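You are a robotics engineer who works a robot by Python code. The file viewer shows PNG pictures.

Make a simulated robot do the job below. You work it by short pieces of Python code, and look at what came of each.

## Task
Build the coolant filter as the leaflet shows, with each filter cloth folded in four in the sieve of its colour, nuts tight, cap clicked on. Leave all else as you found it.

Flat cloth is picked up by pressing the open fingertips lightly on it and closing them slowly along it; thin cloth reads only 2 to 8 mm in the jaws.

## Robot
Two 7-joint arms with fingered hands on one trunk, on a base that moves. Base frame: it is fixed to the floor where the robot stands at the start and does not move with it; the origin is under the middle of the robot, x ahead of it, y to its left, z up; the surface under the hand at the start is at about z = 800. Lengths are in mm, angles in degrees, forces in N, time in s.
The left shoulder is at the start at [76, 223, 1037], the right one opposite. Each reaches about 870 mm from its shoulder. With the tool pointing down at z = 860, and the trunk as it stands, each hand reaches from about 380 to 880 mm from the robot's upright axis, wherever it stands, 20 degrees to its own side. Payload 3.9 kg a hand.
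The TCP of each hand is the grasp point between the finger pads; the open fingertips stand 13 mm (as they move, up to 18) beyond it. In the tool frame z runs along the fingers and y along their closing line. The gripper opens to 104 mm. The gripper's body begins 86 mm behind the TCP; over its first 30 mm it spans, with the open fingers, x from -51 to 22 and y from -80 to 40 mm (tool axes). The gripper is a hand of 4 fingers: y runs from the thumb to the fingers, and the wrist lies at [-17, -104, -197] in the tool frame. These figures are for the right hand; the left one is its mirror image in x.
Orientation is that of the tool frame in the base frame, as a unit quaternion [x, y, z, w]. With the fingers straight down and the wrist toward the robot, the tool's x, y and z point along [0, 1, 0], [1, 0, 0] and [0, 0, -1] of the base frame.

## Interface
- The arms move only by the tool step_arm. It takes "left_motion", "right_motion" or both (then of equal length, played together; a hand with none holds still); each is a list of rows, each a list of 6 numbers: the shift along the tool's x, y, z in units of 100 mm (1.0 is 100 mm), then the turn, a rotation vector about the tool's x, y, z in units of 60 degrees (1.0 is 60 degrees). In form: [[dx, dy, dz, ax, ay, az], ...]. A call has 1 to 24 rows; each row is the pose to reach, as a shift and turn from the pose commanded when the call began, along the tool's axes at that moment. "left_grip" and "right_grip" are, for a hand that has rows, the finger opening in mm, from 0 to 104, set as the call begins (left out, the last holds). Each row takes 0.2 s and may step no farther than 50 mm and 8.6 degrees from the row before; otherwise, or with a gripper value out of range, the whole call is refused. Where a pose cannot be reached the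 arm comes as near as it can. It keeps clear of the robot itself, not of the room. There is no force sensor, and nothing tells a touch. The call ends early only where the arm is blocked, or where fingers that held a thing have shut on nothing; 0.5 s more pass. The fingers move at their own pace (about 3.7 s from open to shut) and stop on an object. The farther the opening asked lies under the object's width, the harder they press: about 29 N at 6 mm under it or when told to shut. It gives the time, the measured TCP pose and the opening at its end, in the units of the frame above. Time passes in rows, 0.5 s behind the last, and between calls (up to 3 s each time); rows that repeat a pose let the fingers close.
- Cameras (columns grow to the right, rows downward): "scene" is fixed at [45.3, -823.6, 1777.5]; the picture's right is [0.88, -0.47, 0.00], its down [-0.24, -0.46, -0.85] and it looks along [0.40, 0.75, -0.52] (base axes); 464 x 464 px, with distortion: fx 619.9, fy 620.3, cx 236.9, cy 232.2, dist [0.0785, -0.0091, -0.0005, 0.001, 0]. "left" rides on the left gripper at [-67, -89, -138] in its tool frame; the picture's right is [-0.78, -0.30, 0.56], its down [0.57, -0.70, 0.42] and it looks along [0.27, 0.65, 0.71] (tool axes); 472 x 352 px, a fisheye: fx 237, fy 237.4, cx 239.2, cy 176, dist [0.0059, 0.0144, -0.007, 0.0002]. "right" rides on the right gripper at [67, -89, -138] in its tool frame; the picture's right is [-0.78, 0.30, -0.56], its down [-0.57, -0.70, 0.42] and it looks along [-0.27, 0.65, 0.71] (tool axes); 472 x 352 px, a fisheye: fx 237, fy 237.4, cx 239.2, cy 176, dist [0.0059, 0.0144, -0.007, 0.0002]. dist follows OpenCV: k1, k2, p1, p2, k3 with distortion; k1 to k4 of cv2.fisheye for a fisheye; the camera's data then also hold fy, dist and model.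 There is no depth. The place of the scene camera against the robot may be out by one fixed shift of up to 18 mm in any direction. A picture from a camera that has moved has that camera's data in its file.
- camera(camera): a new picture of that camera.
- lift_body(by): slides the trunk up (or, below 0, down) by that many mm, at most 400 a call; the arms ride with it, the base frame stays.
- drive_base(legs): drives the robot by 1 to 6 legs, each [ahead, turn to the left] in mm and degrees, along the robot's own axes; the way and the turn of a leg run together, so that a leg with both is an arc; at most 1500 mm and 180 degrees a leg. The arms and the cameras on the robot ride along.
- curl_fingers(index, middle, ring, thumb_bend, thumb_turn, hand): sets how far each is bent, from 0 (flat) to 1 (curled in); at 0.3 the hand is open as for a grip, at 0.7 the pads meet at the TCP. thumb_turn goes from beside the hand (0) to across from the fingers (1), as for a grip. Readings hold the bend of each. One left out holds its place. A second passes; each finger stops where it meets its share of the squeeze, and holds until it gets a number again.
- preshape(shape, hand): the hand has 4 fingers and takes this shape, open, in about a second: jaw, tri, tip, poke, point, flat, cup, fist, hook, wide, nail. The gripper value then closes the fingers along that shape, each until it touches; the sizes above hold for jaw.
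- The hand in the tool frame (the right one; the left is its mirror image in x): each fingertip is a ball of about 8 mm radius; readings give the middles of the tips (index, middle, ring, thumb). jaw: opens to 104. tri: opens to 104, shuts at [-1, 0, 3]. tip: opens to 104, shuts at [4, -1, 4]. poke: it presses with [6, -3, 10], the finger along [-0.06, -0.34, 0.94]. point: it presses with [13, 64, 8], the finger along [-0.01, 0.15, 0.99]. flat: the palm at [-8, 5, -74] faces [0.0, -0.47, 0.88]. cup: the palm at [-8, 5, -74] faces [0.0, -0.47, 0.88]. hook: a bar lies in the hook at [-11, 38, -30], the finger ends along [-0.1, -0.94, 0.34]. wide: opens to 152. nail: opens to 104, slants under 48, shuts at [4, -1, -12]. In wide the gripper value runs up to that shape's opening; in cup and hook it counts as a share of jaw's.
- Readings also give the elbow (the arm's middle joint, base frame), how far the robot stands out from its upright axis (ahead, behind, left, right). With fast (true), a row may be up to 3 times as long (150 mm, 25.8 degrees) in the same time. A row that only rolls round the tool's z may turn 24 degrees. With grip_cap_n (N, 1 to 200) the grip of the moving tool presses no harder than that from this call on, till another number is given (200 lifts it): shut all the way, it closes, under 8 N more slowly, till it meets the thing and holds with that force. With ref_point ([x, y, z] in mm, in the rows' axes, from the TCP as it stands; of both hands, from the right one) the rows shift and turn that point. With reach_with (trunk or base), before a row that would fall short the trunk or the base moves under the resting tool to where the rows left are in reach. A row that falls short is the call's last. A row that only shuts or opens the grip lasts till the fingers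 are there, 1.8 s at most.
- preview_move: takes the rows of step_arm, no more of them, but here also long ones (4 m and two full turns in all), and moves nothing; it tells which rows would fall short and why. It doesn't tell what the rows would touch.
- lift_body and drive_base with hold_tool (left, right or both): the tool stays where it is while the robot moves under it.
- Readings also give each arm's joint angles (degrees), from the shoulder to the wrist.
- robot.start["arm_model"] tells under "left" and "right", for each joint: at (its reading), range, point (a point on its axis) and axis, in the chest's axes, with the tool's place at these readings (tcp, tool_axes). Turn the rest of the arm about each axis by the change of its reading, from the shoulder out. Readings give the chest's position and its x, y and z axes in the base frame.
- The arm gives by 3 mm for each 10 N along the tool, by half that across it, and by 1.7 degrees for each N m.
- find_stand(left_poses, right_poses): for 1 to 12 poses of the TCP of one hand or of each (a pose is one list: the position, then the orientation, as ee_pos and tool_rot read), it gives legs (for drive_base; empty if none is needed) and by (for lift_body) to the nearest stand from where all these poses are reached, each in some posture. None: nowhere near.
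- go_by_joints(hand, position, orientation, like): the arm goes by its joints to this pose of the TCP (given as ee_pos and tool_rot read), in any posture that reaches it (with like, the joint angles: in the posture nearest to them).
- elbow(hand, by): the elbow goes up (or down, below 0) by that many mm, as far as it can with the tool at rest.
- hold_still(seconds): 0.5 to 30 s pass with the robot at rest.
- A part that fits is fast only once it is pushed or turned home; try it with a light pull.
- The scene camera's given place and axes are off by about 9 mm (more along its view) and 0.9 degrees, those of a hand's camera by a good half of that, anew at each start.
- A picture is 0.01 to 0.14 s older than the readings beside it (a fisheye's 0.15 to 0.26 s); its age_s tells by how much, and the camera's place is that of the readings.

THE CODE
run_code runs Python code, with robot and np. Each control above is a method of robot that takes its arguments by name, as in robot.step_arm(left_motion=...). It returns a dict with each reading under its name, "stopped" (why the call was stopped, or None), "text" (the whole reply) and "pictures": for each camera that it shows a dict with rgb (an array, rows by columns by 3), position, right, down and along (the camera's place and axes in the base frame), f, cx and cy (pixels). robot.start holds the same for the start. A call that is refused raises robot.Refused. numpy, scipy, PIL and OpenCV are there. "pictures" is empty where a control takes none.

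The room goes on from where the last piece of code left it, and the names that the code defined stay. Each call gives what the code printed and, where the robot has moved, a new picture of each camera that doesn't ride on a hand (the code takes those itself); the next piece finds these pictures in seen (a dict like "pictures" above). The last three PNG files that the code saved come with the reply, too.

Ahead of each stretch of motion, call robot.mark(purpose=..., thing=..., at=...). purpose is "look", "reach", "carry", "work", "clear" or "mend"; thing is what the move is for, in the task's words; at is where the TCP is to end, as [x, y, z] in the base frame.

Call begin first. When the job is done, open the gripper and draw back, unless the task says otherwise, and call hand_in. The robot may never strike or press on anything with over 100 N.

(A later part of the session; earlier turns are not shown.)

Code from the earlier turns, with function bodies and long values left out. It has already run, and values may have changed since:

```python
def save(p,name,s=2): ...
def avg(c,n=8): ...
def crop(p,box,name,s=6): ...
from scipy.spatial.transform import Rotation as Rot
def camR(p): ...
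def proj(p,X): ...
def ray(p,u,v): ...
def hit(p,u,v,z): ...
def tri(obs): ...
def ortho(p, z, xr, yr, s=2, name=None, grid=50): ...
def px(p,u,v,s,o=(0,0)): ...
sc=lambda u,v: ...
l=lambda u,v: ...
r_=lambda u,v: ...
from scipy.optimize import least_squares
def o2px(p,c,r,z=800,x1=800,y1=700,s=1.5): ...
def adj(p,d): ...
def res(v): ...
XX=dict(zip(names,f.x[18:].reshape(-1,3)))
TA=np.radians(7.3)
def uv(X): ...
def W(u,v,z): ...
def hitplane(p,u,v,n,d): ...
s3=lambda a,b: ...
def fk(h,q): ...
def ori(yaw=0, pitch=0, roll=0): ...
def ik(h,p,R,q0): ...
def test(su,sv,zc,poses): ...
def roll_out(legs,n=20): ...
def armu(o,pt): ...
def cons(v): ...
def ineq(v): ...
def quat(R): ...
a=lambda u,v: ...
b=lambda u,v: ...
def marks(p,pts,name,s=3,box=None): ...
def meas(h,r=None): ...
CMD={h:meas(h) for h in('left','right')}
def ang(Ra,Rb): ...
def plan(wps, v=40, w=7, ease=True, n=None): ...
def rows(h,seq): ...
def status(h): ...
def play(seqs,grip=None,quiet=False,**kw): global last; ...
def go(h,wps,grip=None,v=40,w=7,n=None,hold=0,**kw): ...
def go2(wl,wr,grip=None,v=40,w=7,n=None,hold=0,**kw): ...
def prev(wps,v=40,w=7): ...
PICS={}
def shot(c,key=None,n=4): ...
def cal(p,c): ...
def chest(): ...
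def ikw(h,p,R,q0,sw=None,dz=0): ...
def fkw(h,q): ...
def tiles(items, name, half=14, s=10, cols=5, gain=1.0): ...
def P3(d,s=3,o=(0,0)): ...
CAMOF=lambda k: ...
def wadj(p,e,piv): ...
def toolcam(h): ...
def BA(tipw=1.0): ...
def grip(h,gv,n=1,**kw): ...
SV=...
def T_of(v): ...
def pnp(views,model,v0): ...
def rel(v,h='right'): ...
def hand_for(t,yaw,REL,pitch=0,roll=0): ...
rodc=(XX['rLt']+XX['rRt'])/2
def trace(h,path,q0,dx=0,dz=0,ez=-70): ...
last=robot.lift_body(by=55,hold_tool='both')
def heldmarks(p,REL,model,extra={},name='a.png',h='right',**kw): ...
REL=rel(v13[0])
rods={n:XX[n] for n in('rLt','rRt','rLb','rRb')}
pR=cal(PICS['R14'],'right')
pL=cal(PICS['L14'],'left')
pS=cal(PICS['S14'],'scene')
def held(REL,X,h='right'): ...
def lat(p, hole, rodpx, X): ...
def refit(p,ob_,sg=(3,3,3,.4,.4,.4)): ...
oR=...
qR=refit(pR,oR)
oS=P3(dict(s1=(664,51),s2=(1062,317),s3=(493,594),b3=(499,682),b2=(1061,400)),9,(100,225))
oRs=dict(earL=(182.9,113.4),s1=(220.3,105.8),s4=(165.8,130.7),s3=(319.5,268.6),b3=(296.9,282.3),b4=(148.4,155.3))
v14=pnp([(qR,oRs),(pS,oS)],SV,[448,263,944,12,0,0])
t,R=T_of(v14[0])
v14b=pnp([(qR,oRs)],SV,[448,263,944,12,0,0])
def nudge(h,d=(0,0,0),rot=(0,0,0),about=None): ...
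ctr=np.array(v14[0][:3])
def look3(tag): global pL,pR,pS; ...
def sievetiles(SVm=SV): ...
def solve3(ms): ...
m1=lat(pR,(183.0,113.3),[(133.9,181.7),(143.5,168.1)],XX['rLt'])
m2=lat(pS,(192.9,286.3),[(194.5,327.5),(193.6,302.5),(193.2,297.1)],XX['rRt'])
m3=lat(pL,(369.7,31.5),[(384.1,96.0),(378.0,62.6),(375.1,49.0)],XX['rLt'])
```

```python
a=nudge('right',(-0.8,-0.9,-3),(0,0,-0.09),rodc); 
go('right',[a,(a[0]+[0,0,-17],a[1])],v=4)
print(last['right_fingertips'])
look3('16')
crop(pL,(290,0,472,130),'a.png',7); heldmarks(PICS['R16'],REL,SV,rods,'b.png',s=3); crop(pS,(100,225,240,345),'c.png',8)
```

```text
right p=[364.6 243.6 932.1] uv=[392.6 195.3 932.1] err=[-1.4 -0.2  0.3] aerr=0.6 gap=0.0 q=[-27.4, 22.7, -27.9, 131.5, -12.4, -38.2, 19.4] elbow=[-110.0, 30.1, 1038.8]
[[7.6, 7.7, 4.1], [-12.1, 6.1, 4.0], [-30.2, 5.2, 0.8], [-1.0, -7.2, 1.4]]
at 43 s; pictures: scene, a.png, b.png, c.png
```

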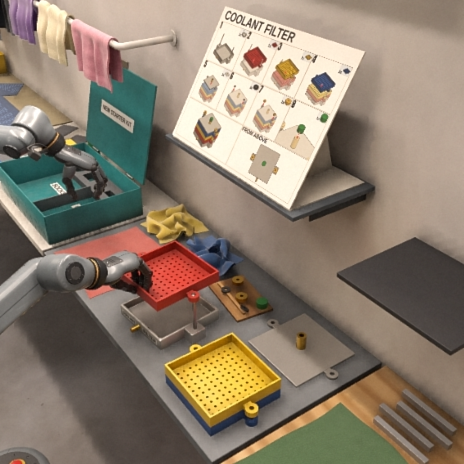

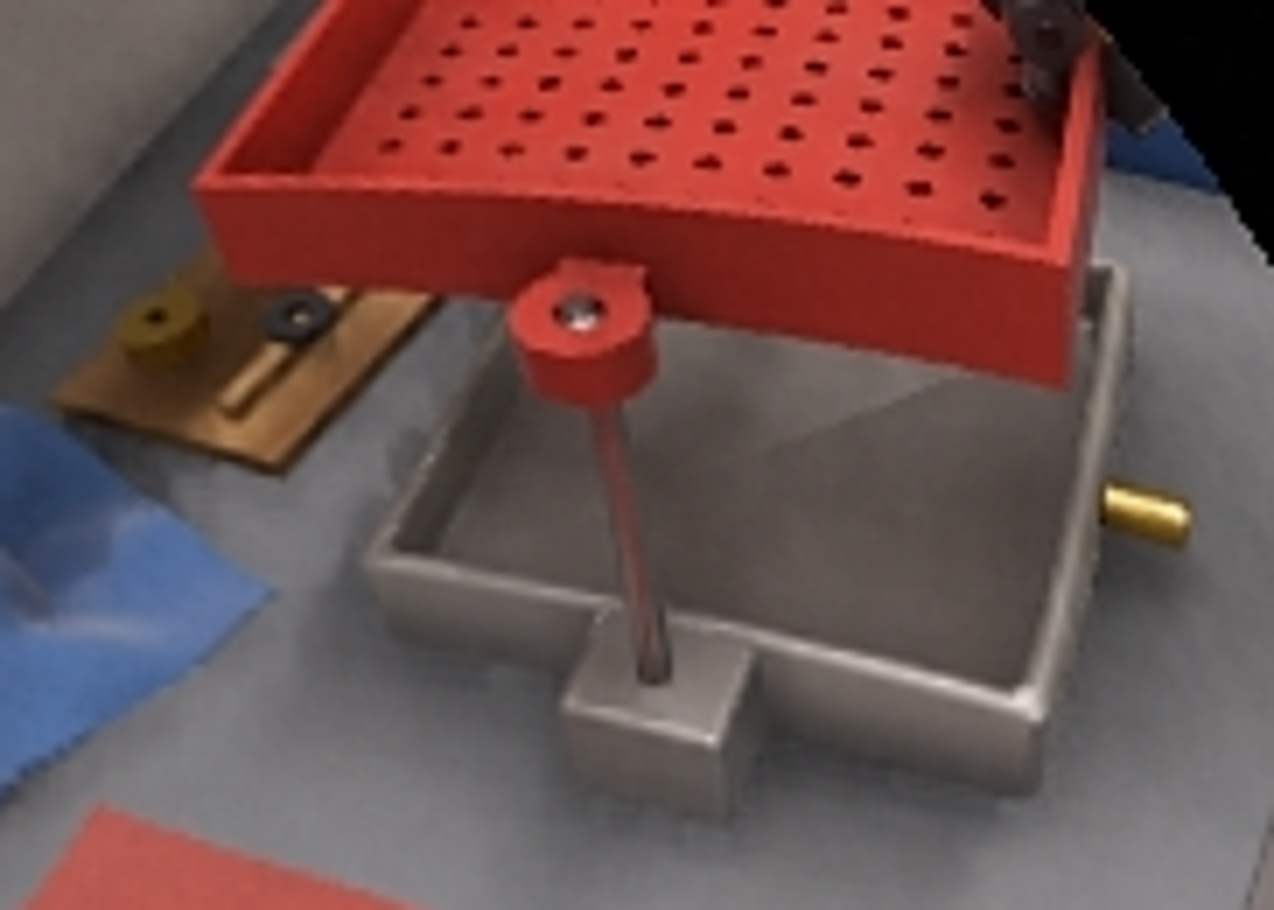

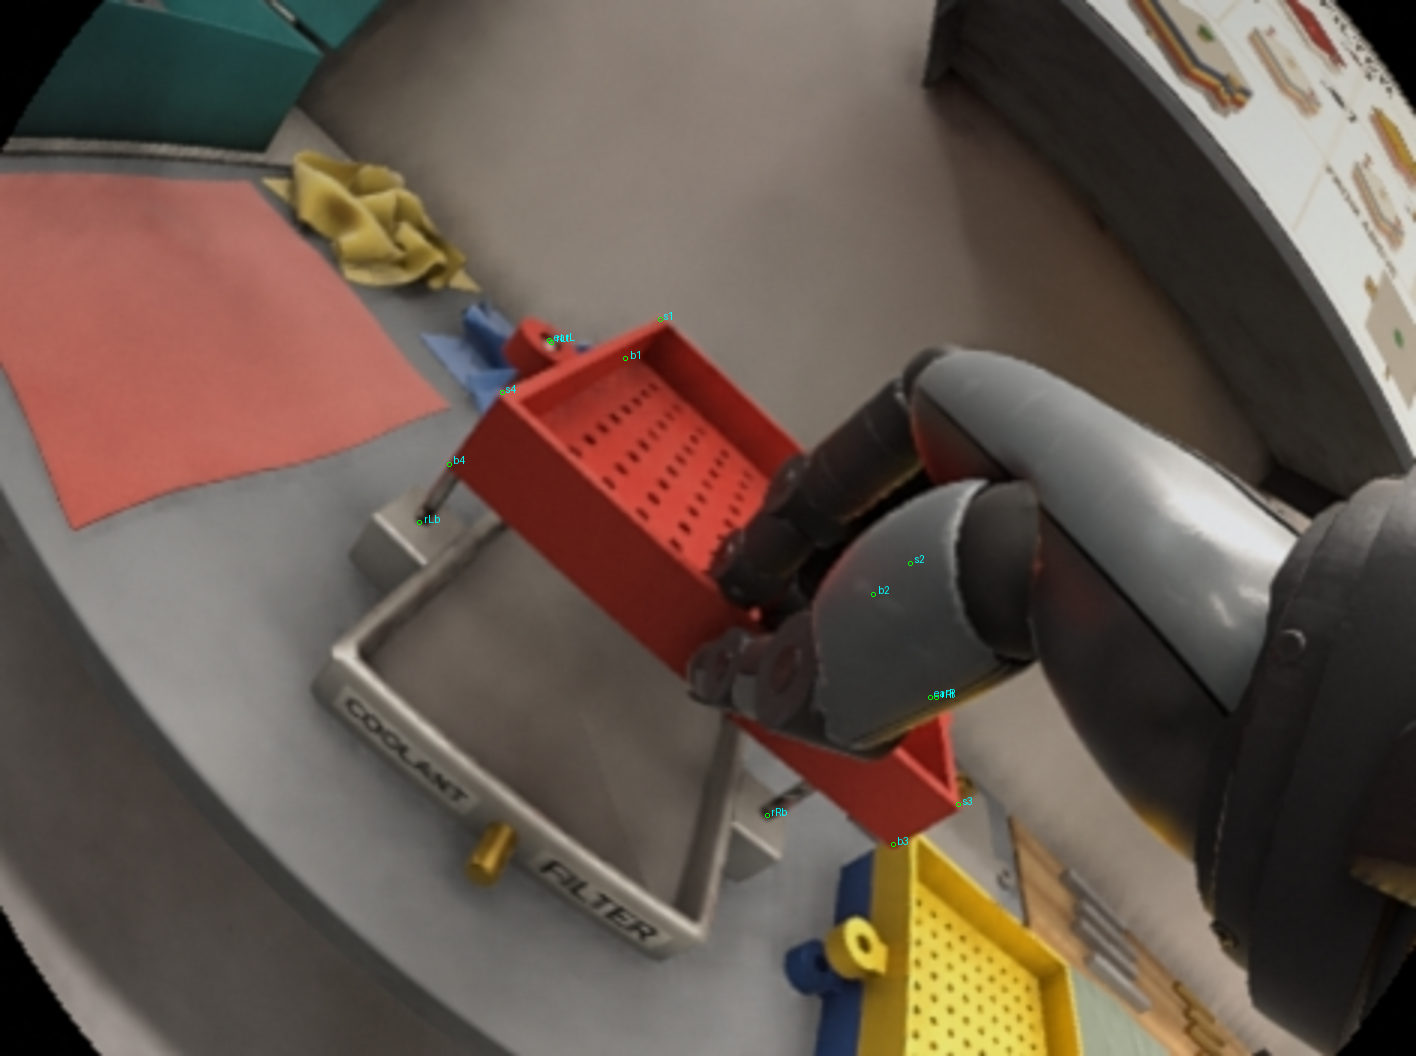

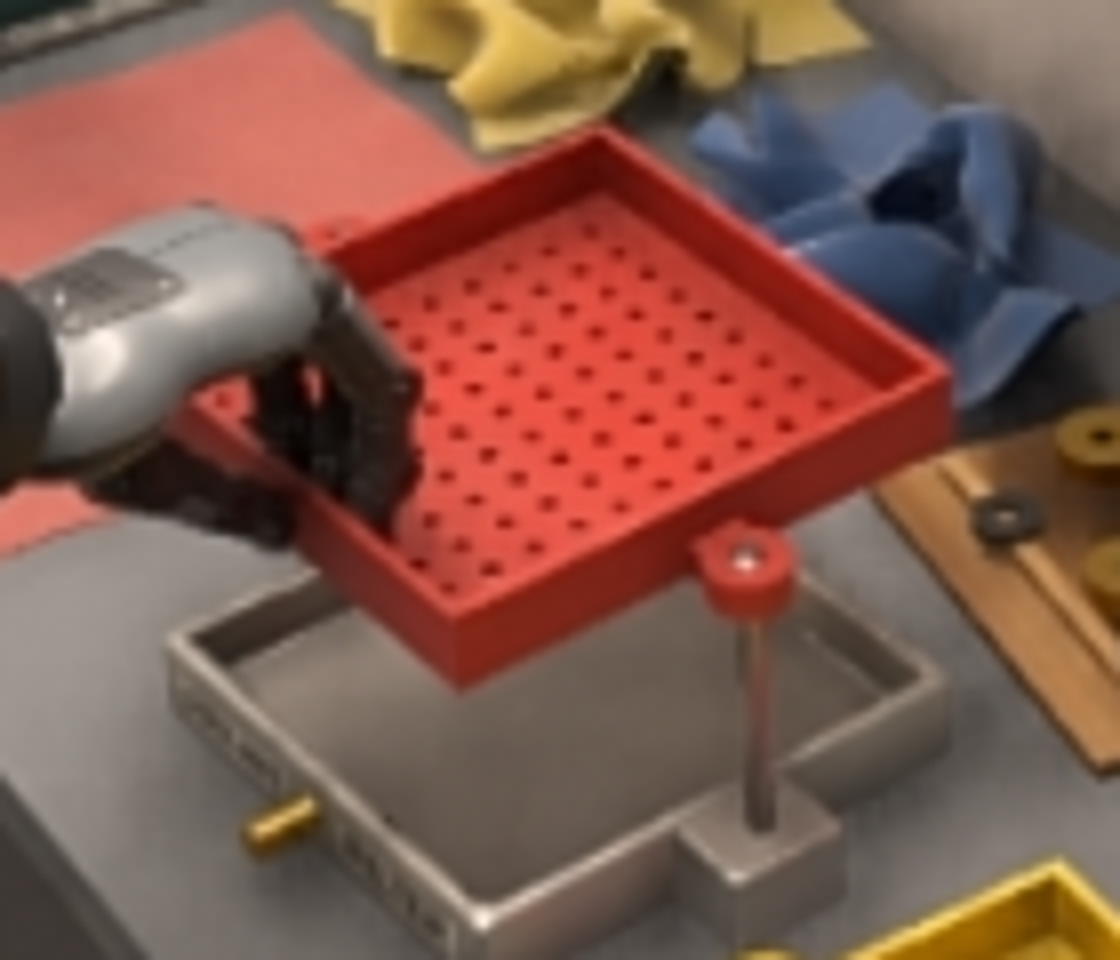

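```python
GOOD=dict(cmd=CMD['right'],meas=meas('right'),REL=REL,q=last['right_joint angles'])
print(held(REL,(0,0,0)))
go('right',nudge('right',(0,0,-87)),v=12)
print(last['right_fingertips'],held(REL,(0,0,0)))
look3('17')
crop(pL,(290,0,472,130),'a.png',7); heldmarks(PICS['R17'],REL,SV,rods,'b.png',s=3); crop(pS,(100,245,240,365),'c.png',8)
```

```text
[449.11574402 264.34278568 915.58971003]
right p=[364.7 244.7 847.8] uv=[392.8 196.4 847.8] err=[-1.3  0.9  3. ] aerr=0.7 gap=0.0 q=[-28.5, 16.9, -27.1, 116.2, -16.4, -23.9, 18.9] elbow=[-118.1, 58.0, 1032.9]
[[7.6, 7.7, 4.1], [-12.1, 6.1, 4.0], [-30.2, 5.2, 0.8], [-1.0, -7.2, 1.4]] [449.3000983  265.41017359 831.68553764]
at 45 s; pictures: scene, a.png, b.png, c.png
```

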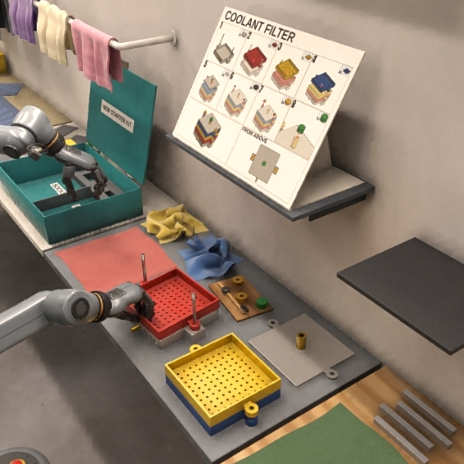

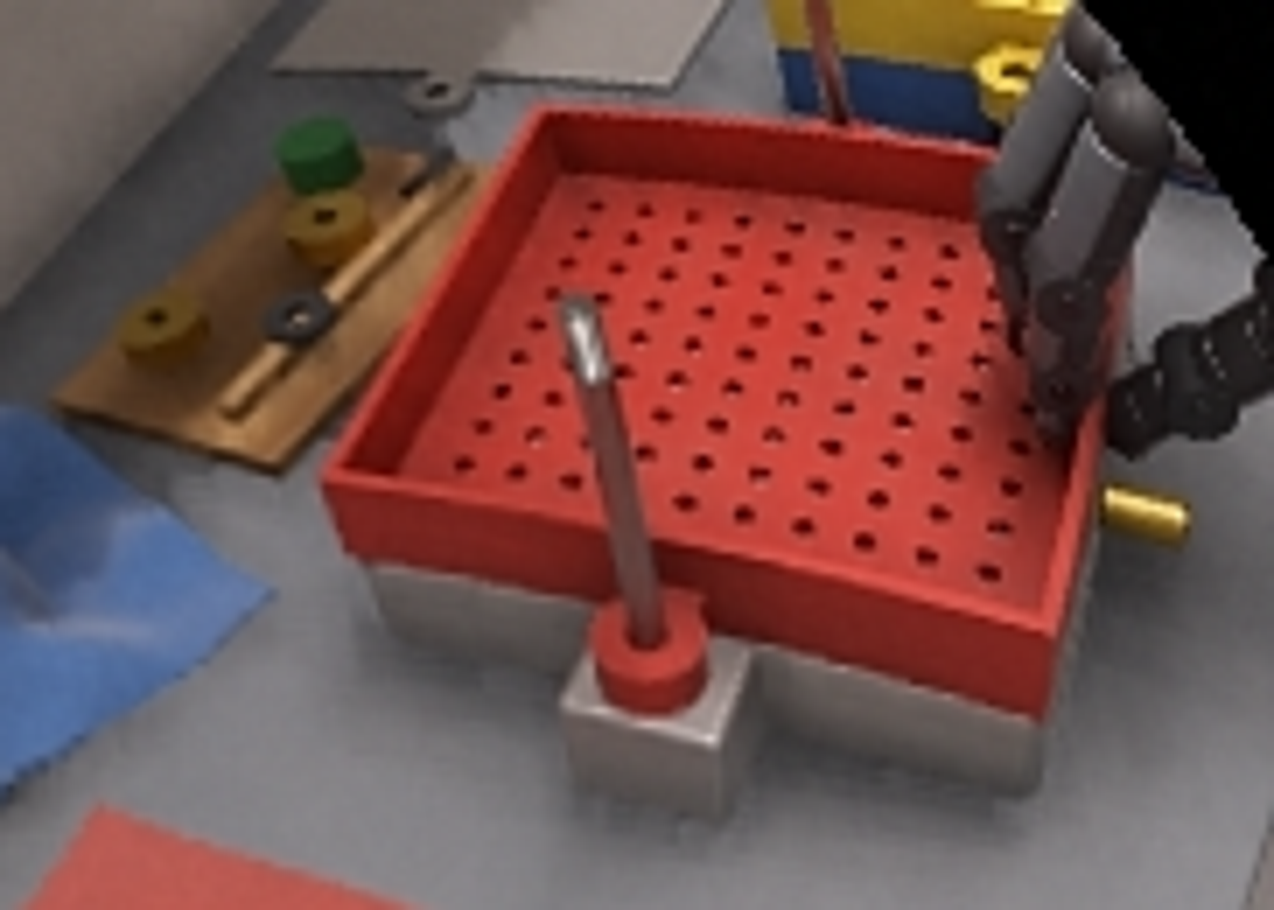

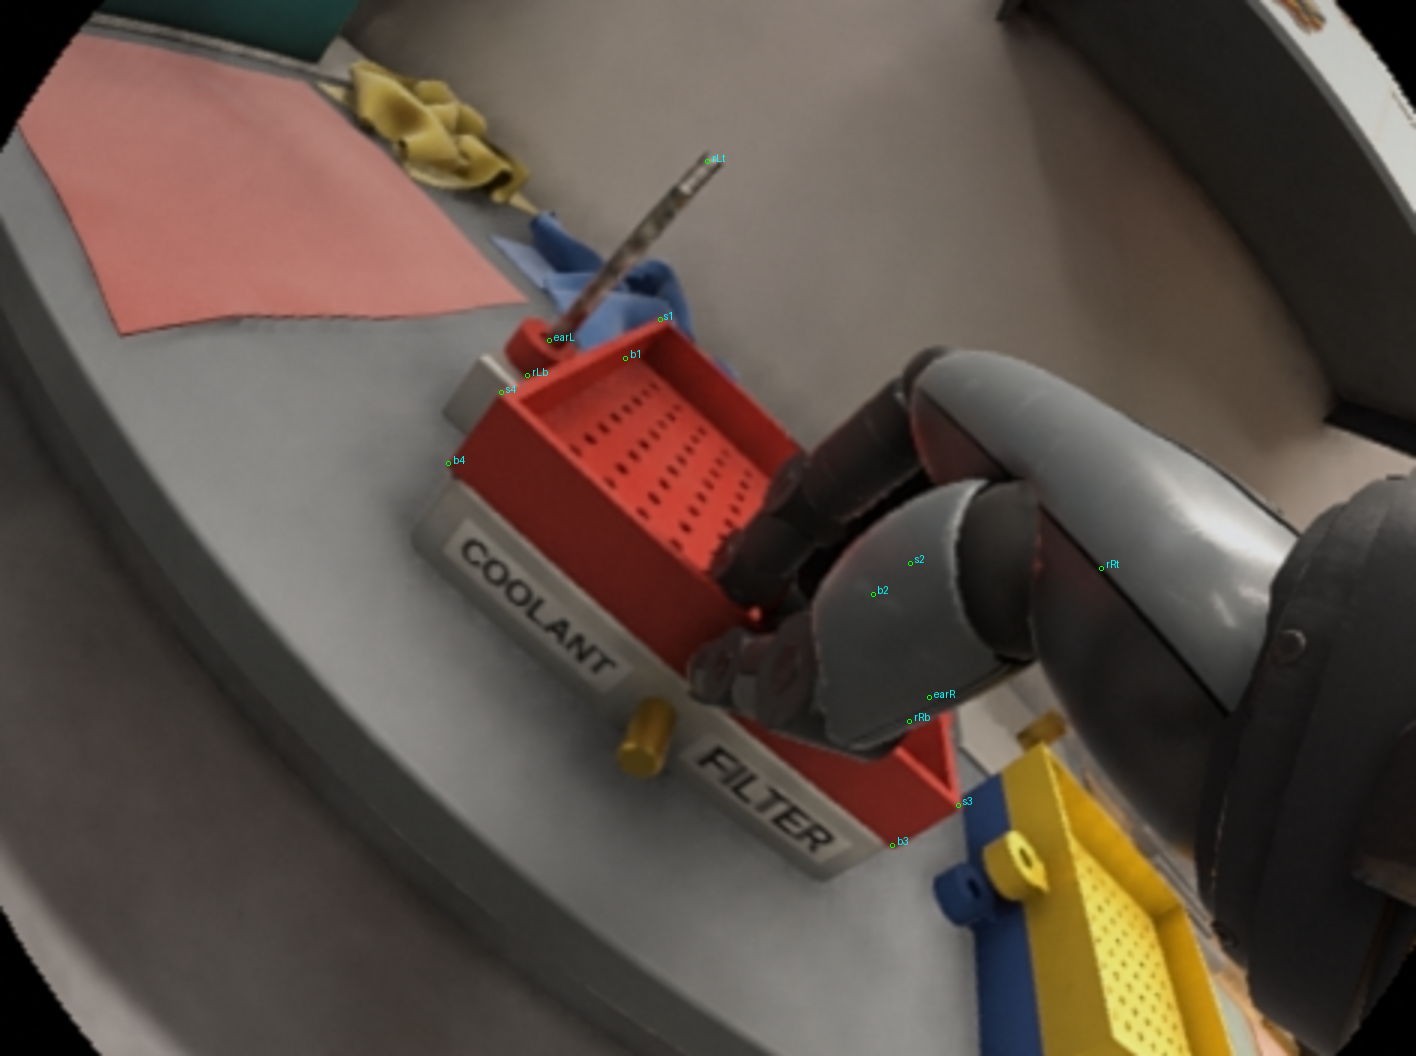

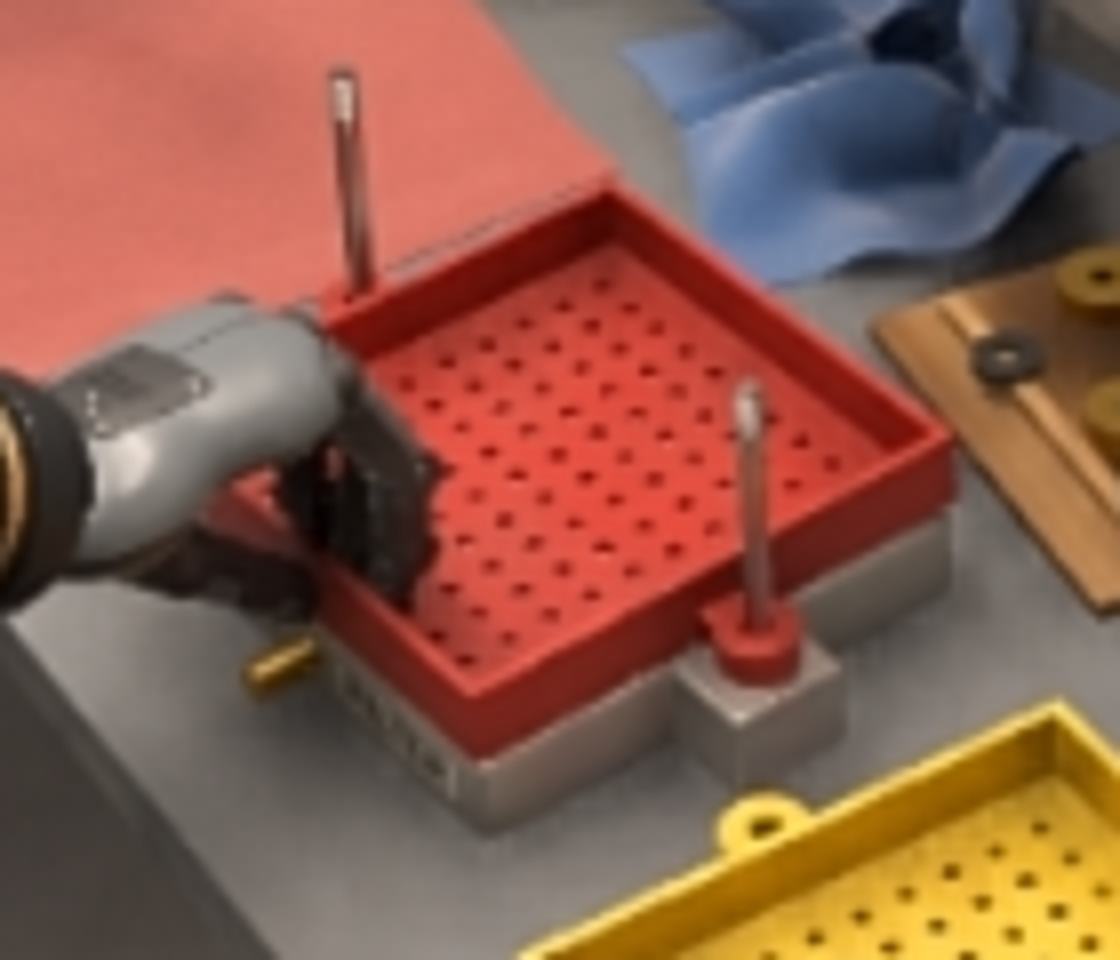

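```python
def orthoT(p,z=801,ur=(320,800),vr=(250,700),s=2.5,name=None,grid=50):
    q=dict(p); Rt=Rot.from_euler('z',-TA).as_matrix()
    for a in('position','right','down','along'): q[a]=Rt@np.array(p[a])
    return ortho(q,z,ur,vr,s,name,grid)
def oT(yaw=0,pitch=0,roll=0): return ori(yaw+7.3,pitch,roll)
robot.mark(purpose="clear",thing="red sieve",at=[360,245,900])
a=nudge('right',(0,0,2.5))
play({'right':[a,a]},{'right':32})
go('right',nudge('right',(-3,0,45)),v=25)
look3('18')
orthoT(pL,name='a.png'); orthoT(pS,name='b.png')
wr=[(W(400,320,955),oT(5,10)),(W(510,395,900),oT(0,1)),(W(563,398,835),oT(0,1))]
wl=[(W(470,575,950),oT(-10,0)),(W(540,594,890),oT(0,1)),(W(566,596,835),oT(0,1))]
prev({'left':wl,'right':wr})
```

```text
right p=[364.6 244.5 848.1] uv=[392.7 196.2 848.1] err=[-1.4  0.7  0.8] aerr=0.6 gap=10.9 q=[-28.6, 16.8, -27.1, 116.3, -16.4, -24.1, 18.9] elbow=[-118.9, 58.0, 1033.1]
right p=[361.4 244.  893.1] uv=[389.5 196.1 893.1] err=[-1.6  0.2  0.8] aerr=0.6 gap=33.0 q=[-29.0, 20.1, -27.9, 125.0, -14.7, -31.2, 19.1] elbow=[-119.1, 42.0, 1037.9]
11 rows; every row is in reach
left fingertips at the last pose, as now bent (base frame): [[513.0, 657.0, 832.0], [512.0, 677.0, 832.0], [509.0, 698.0, 836.0], [457.0, 659.0, 832.0]]
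right fingertips at the last pose, as now bent (base frame): [[528.0, 479.0, 833.0], [530.0, 459.0, 834.0], [533.0, 439.0, 837.0], [481.0, 464.0, 834.0]]
at 47 s; pictures: scene, a.png, b.png
```

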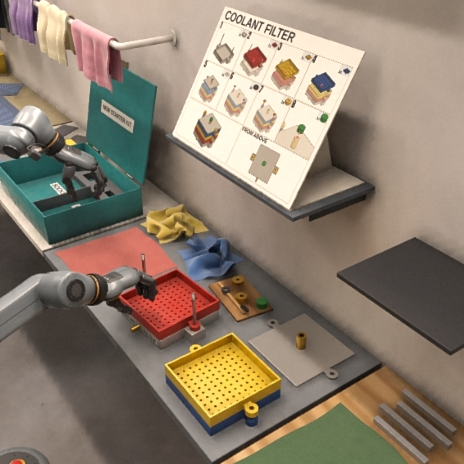

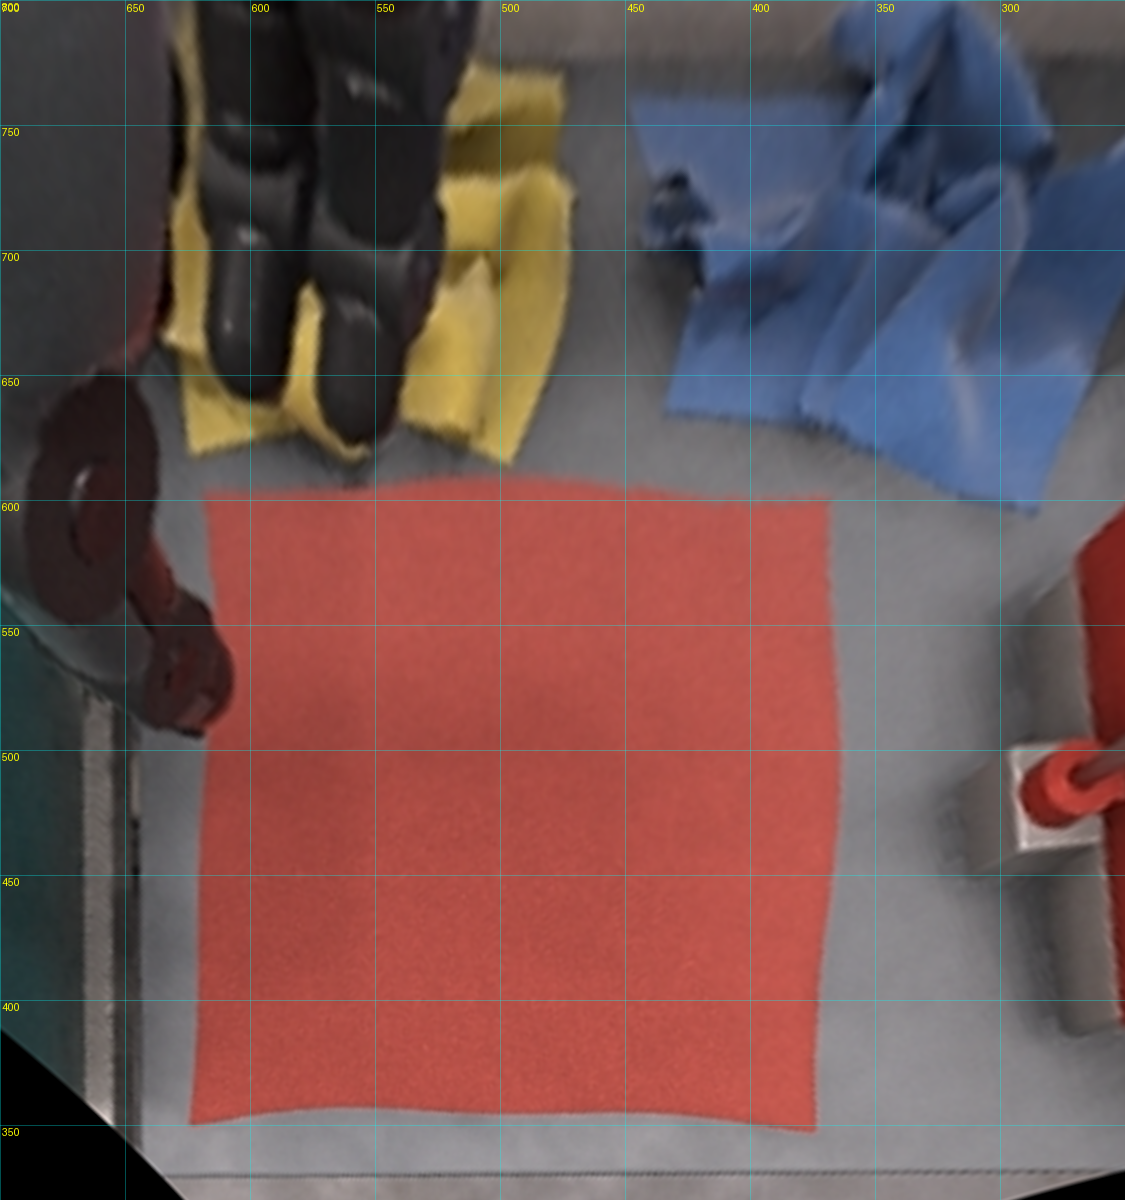

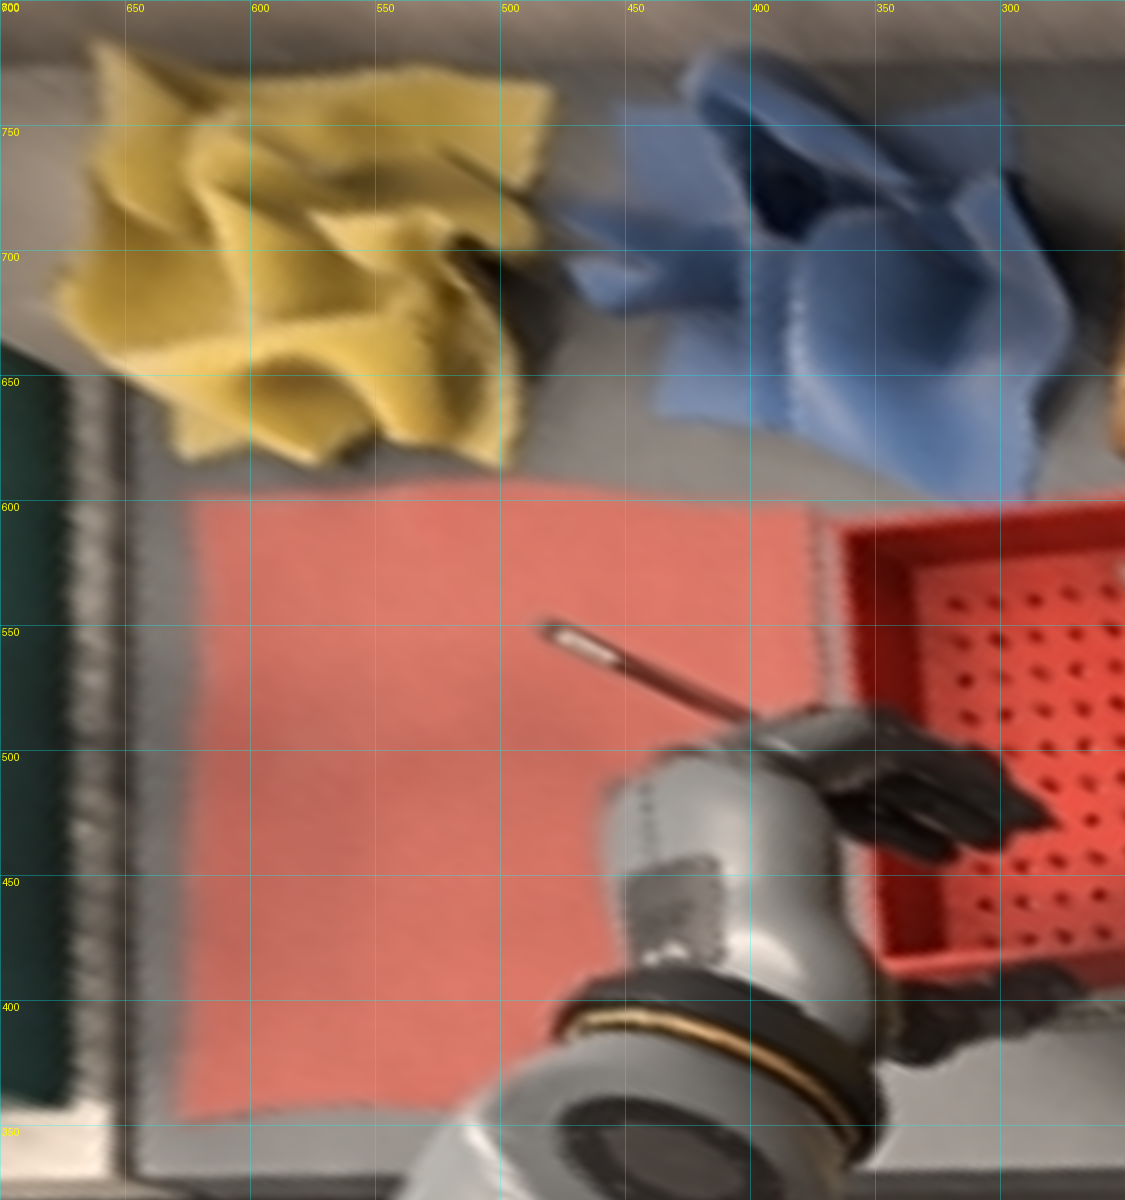

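```python
robot.mark(purpose="reach",thing="red filter cloth",at=[float(x) for x in W(565,396,812)])
wr=[(W(400,320,955),oT(5,10)),(W(510,393,900),oT(0,1)),(W(565,396,840),oT(0,1)),(W(565,396,818),oT(0,1))]
wl=[(W(470,575,950),oT(-10,0)),(W(540,592,890),oT(0,1)),(W(569,594,840),oT(0,1)),(W(569,594,818),oT(0,1))]
go2(wl,wr,grip={'left':32,'right':32},v=35)
print(last['left_fingertips'],last['right_fingertips'])
look3('19'); save(pL,'a.png',3); save(pR,'b.png',3)
```

```text
left p=[488.3 660.7 818.8] uv=[568.3 593.3 818.8] err=[-0.6 -0.8  0.8] aerr=0.3 gap=33.0 q=[18.6, 40.9, -41.3, 87.8, 15.7, -48.6, 48.7] elbow=[49.0, 756.0, 1080.0]
right p=[507.8 465.5 819.6] uv=[562.8 397.2 819.6] err=[-2.3  0.9  1.6] aerr=0.3 gap=33.0 q=[37.8, 7.8, -60.6, 65.8, 1.1, -60.6, 69.5] elbow=[193.1, 161.9, 1069.0]
[[-9.0, 24.1, 3.9], [11.0, 22.8, 4.4], [31.7, 23.6, 0.5], [-0.4, -24.5, 2.2]] [[9.6, 23.4, 3.8], [-11.2, 23.1, 3.1], [-32.4, 23.7, 0.5], [0.0, -25.7, 2.0]]
at 50 s; pictures: scene, a.png, b.png
```

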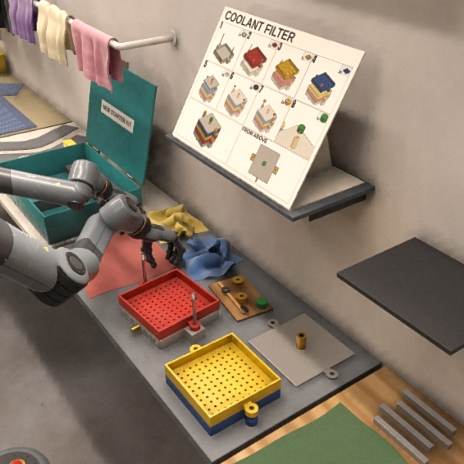

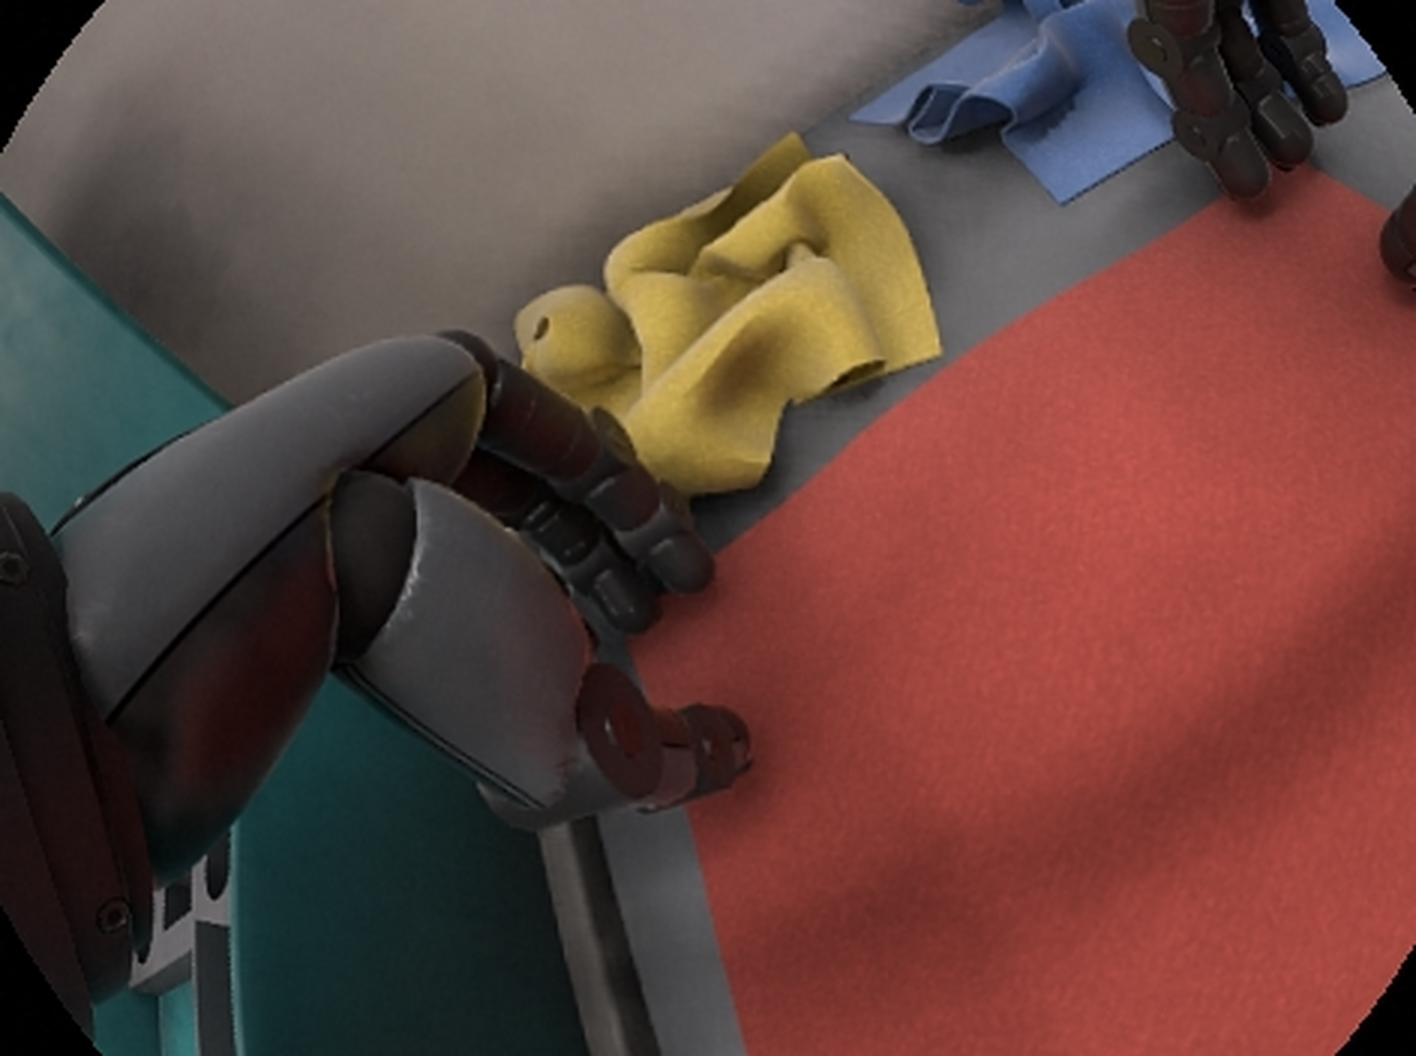

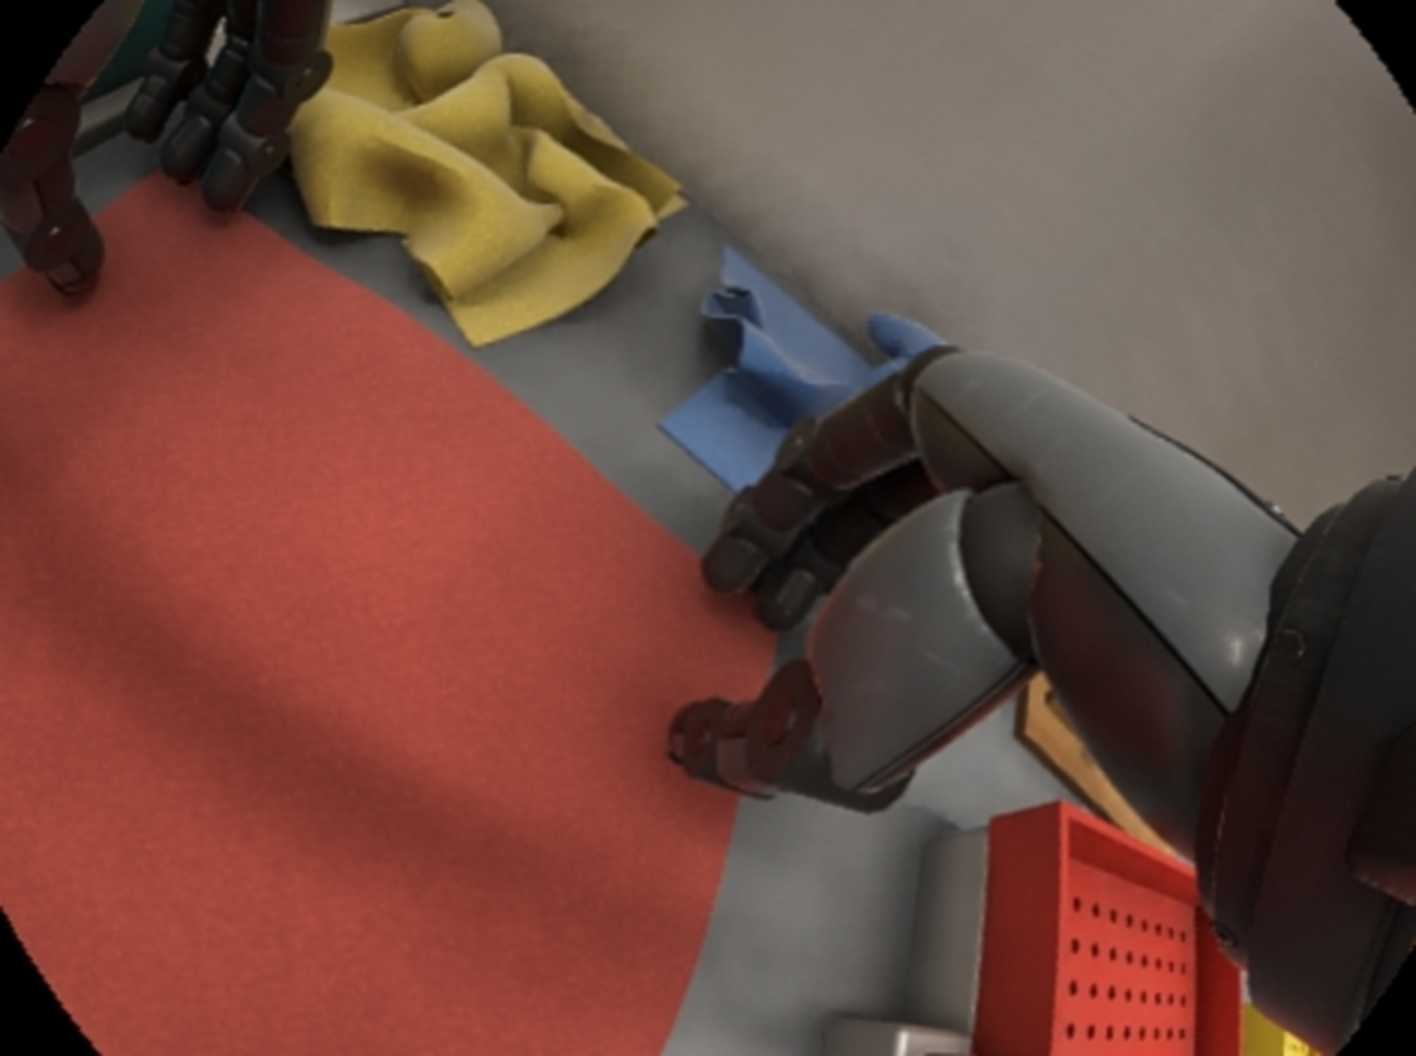

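```python
def sync(*hs):
    for h in hs: CMD[h]=meas(h)
sync('left','right')
go2([nudge('left',(0,0,-7))],[nudge('right',(0,0,-7.5))],v=4)
print(last['left_fingertips'],last['right_fingertips'])
look3('20'); crop(pL,(170,140,300,290),'a.png',6); crop(pR,(190,140,320,290),'b.png',6)
```

```text
left p=[488.8 661.5 813.6] uv=[568.9 594.  813.6] err=[0.5 0.8 1.8] aerr=0.2 gap=33.0 q=[18.6, 40.3, -41.5, 86.5, 15.3, -47.7, 48.6] elbow=[50.1, 754.0, 1079.1]
right p=[507.3 465.7 813.3] uv=[562.4 397.5 813.3] err=[-0.5  0.2  1.2] aerr=0.1 gap=33.3 q=[37.7, 7.2, -60.9, 64.2, 0.8, -59.4, 69.9] elbow=[191.9, 165.1, 1069.0]
[[-9.0, 24.1, 3.9], [11.0, 22.8, 4.4], [31.7, 23.6, 0.5], [-0.4, -24.5, 2.2]] [[9.6, 23.4, 3.8], [-11.2, 23.1, 3.1], [-32.4, 23.7, 0.5], [0.0, -25.7, 2.0]]
at 51 s; pictures: scene, a.png, b.png
```

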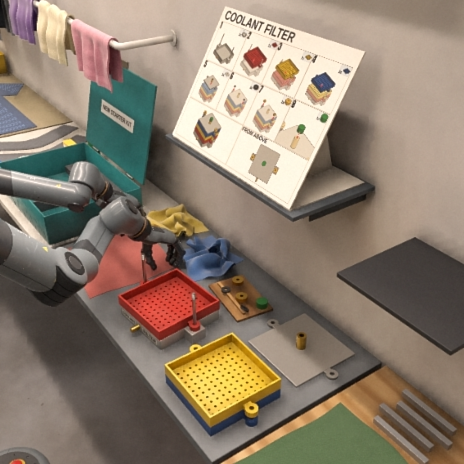

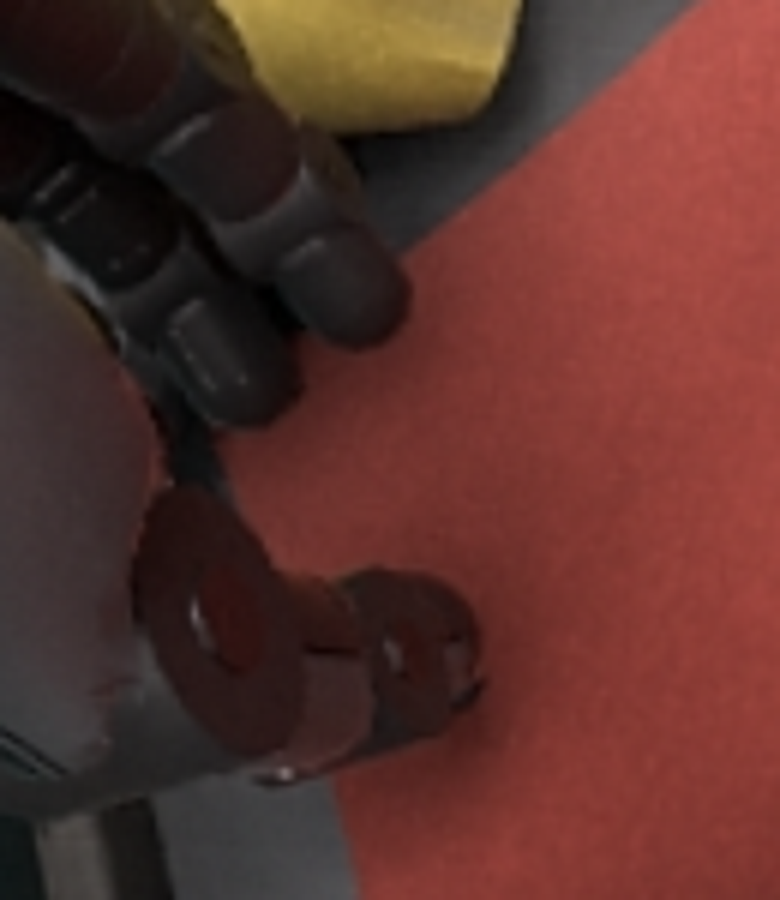

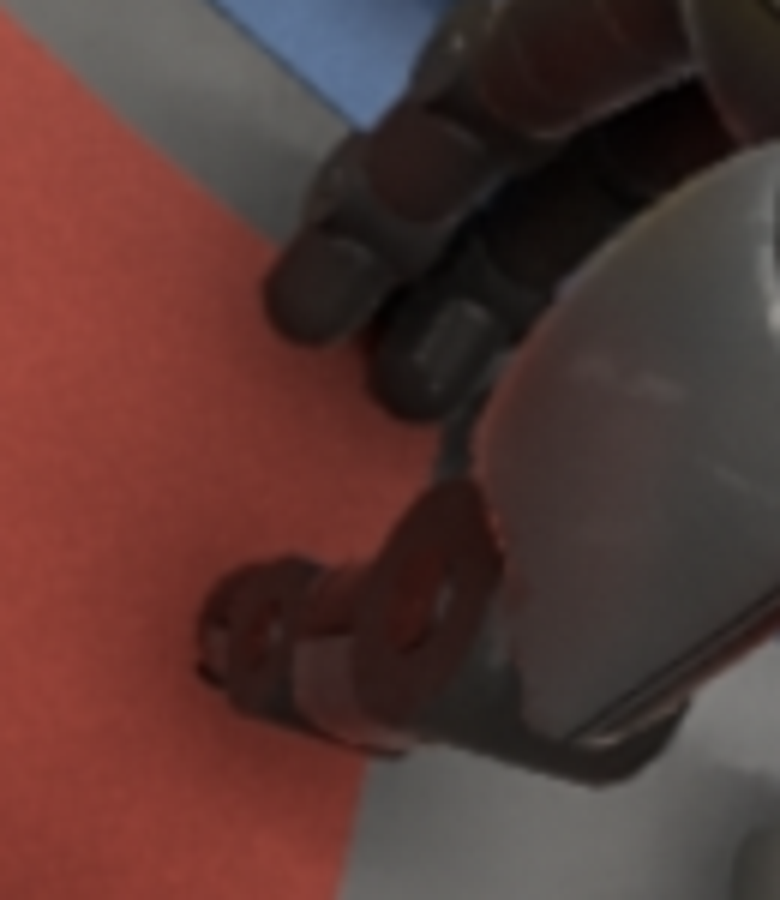

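```python
robot.mark(purpose="work",thing="red filter cloth",at=[float(x) for x in W(563,397,811)])
al=(CMD['left'][0]+[0,0,-1.0],oT(0,2.2)); ar=(CMD['right'][0]+[0,0,-1.5],oT(0,2.2))
play({'left':[al]*8,'right':[ar]*8},{'left':0,'right':0})
print(last['left_fingertips'],last['right_fingertips'])
look3('21'); save(pL,'a.png',3); save(pR,'b.png',3)
```

```text
left p=[487.8 660.6 813.4] uv=[567.8 593.3 813.4] err=[-0.5 -0.1  2.6] aerr=0.2 gap=0.0 q=[17.9, 40.0, -41.1, 86.7, 13.7, -47.1, 49.7] elbow=[47.0, 753.1, 1076.0]
right p=[506.4 466.8 813.9] uv=[561.6 398.7 813.9] err=[-1.4  1.3  3.3] aerr=0.3 gap=0.0 q=[37.3, 7.3, -61.4, 64.5, -1.1, -59.1, 71.1] elbow=[190.9, 163.9, 1066.9]
[[-7.0, 3.3, 3.9], [11.3, 0.7, 4.5], [29.9, 0.6, 0.6], [0.6, -4.1, 2.8]] [[7.2, 3.6, 4.3], [-11.0, 1.5, 4.9], [-29.3, 1.1, 1.1], [-0.3, -8.9, 2.4]]
at 54 s; pictures: scene, a.png, b.png
```

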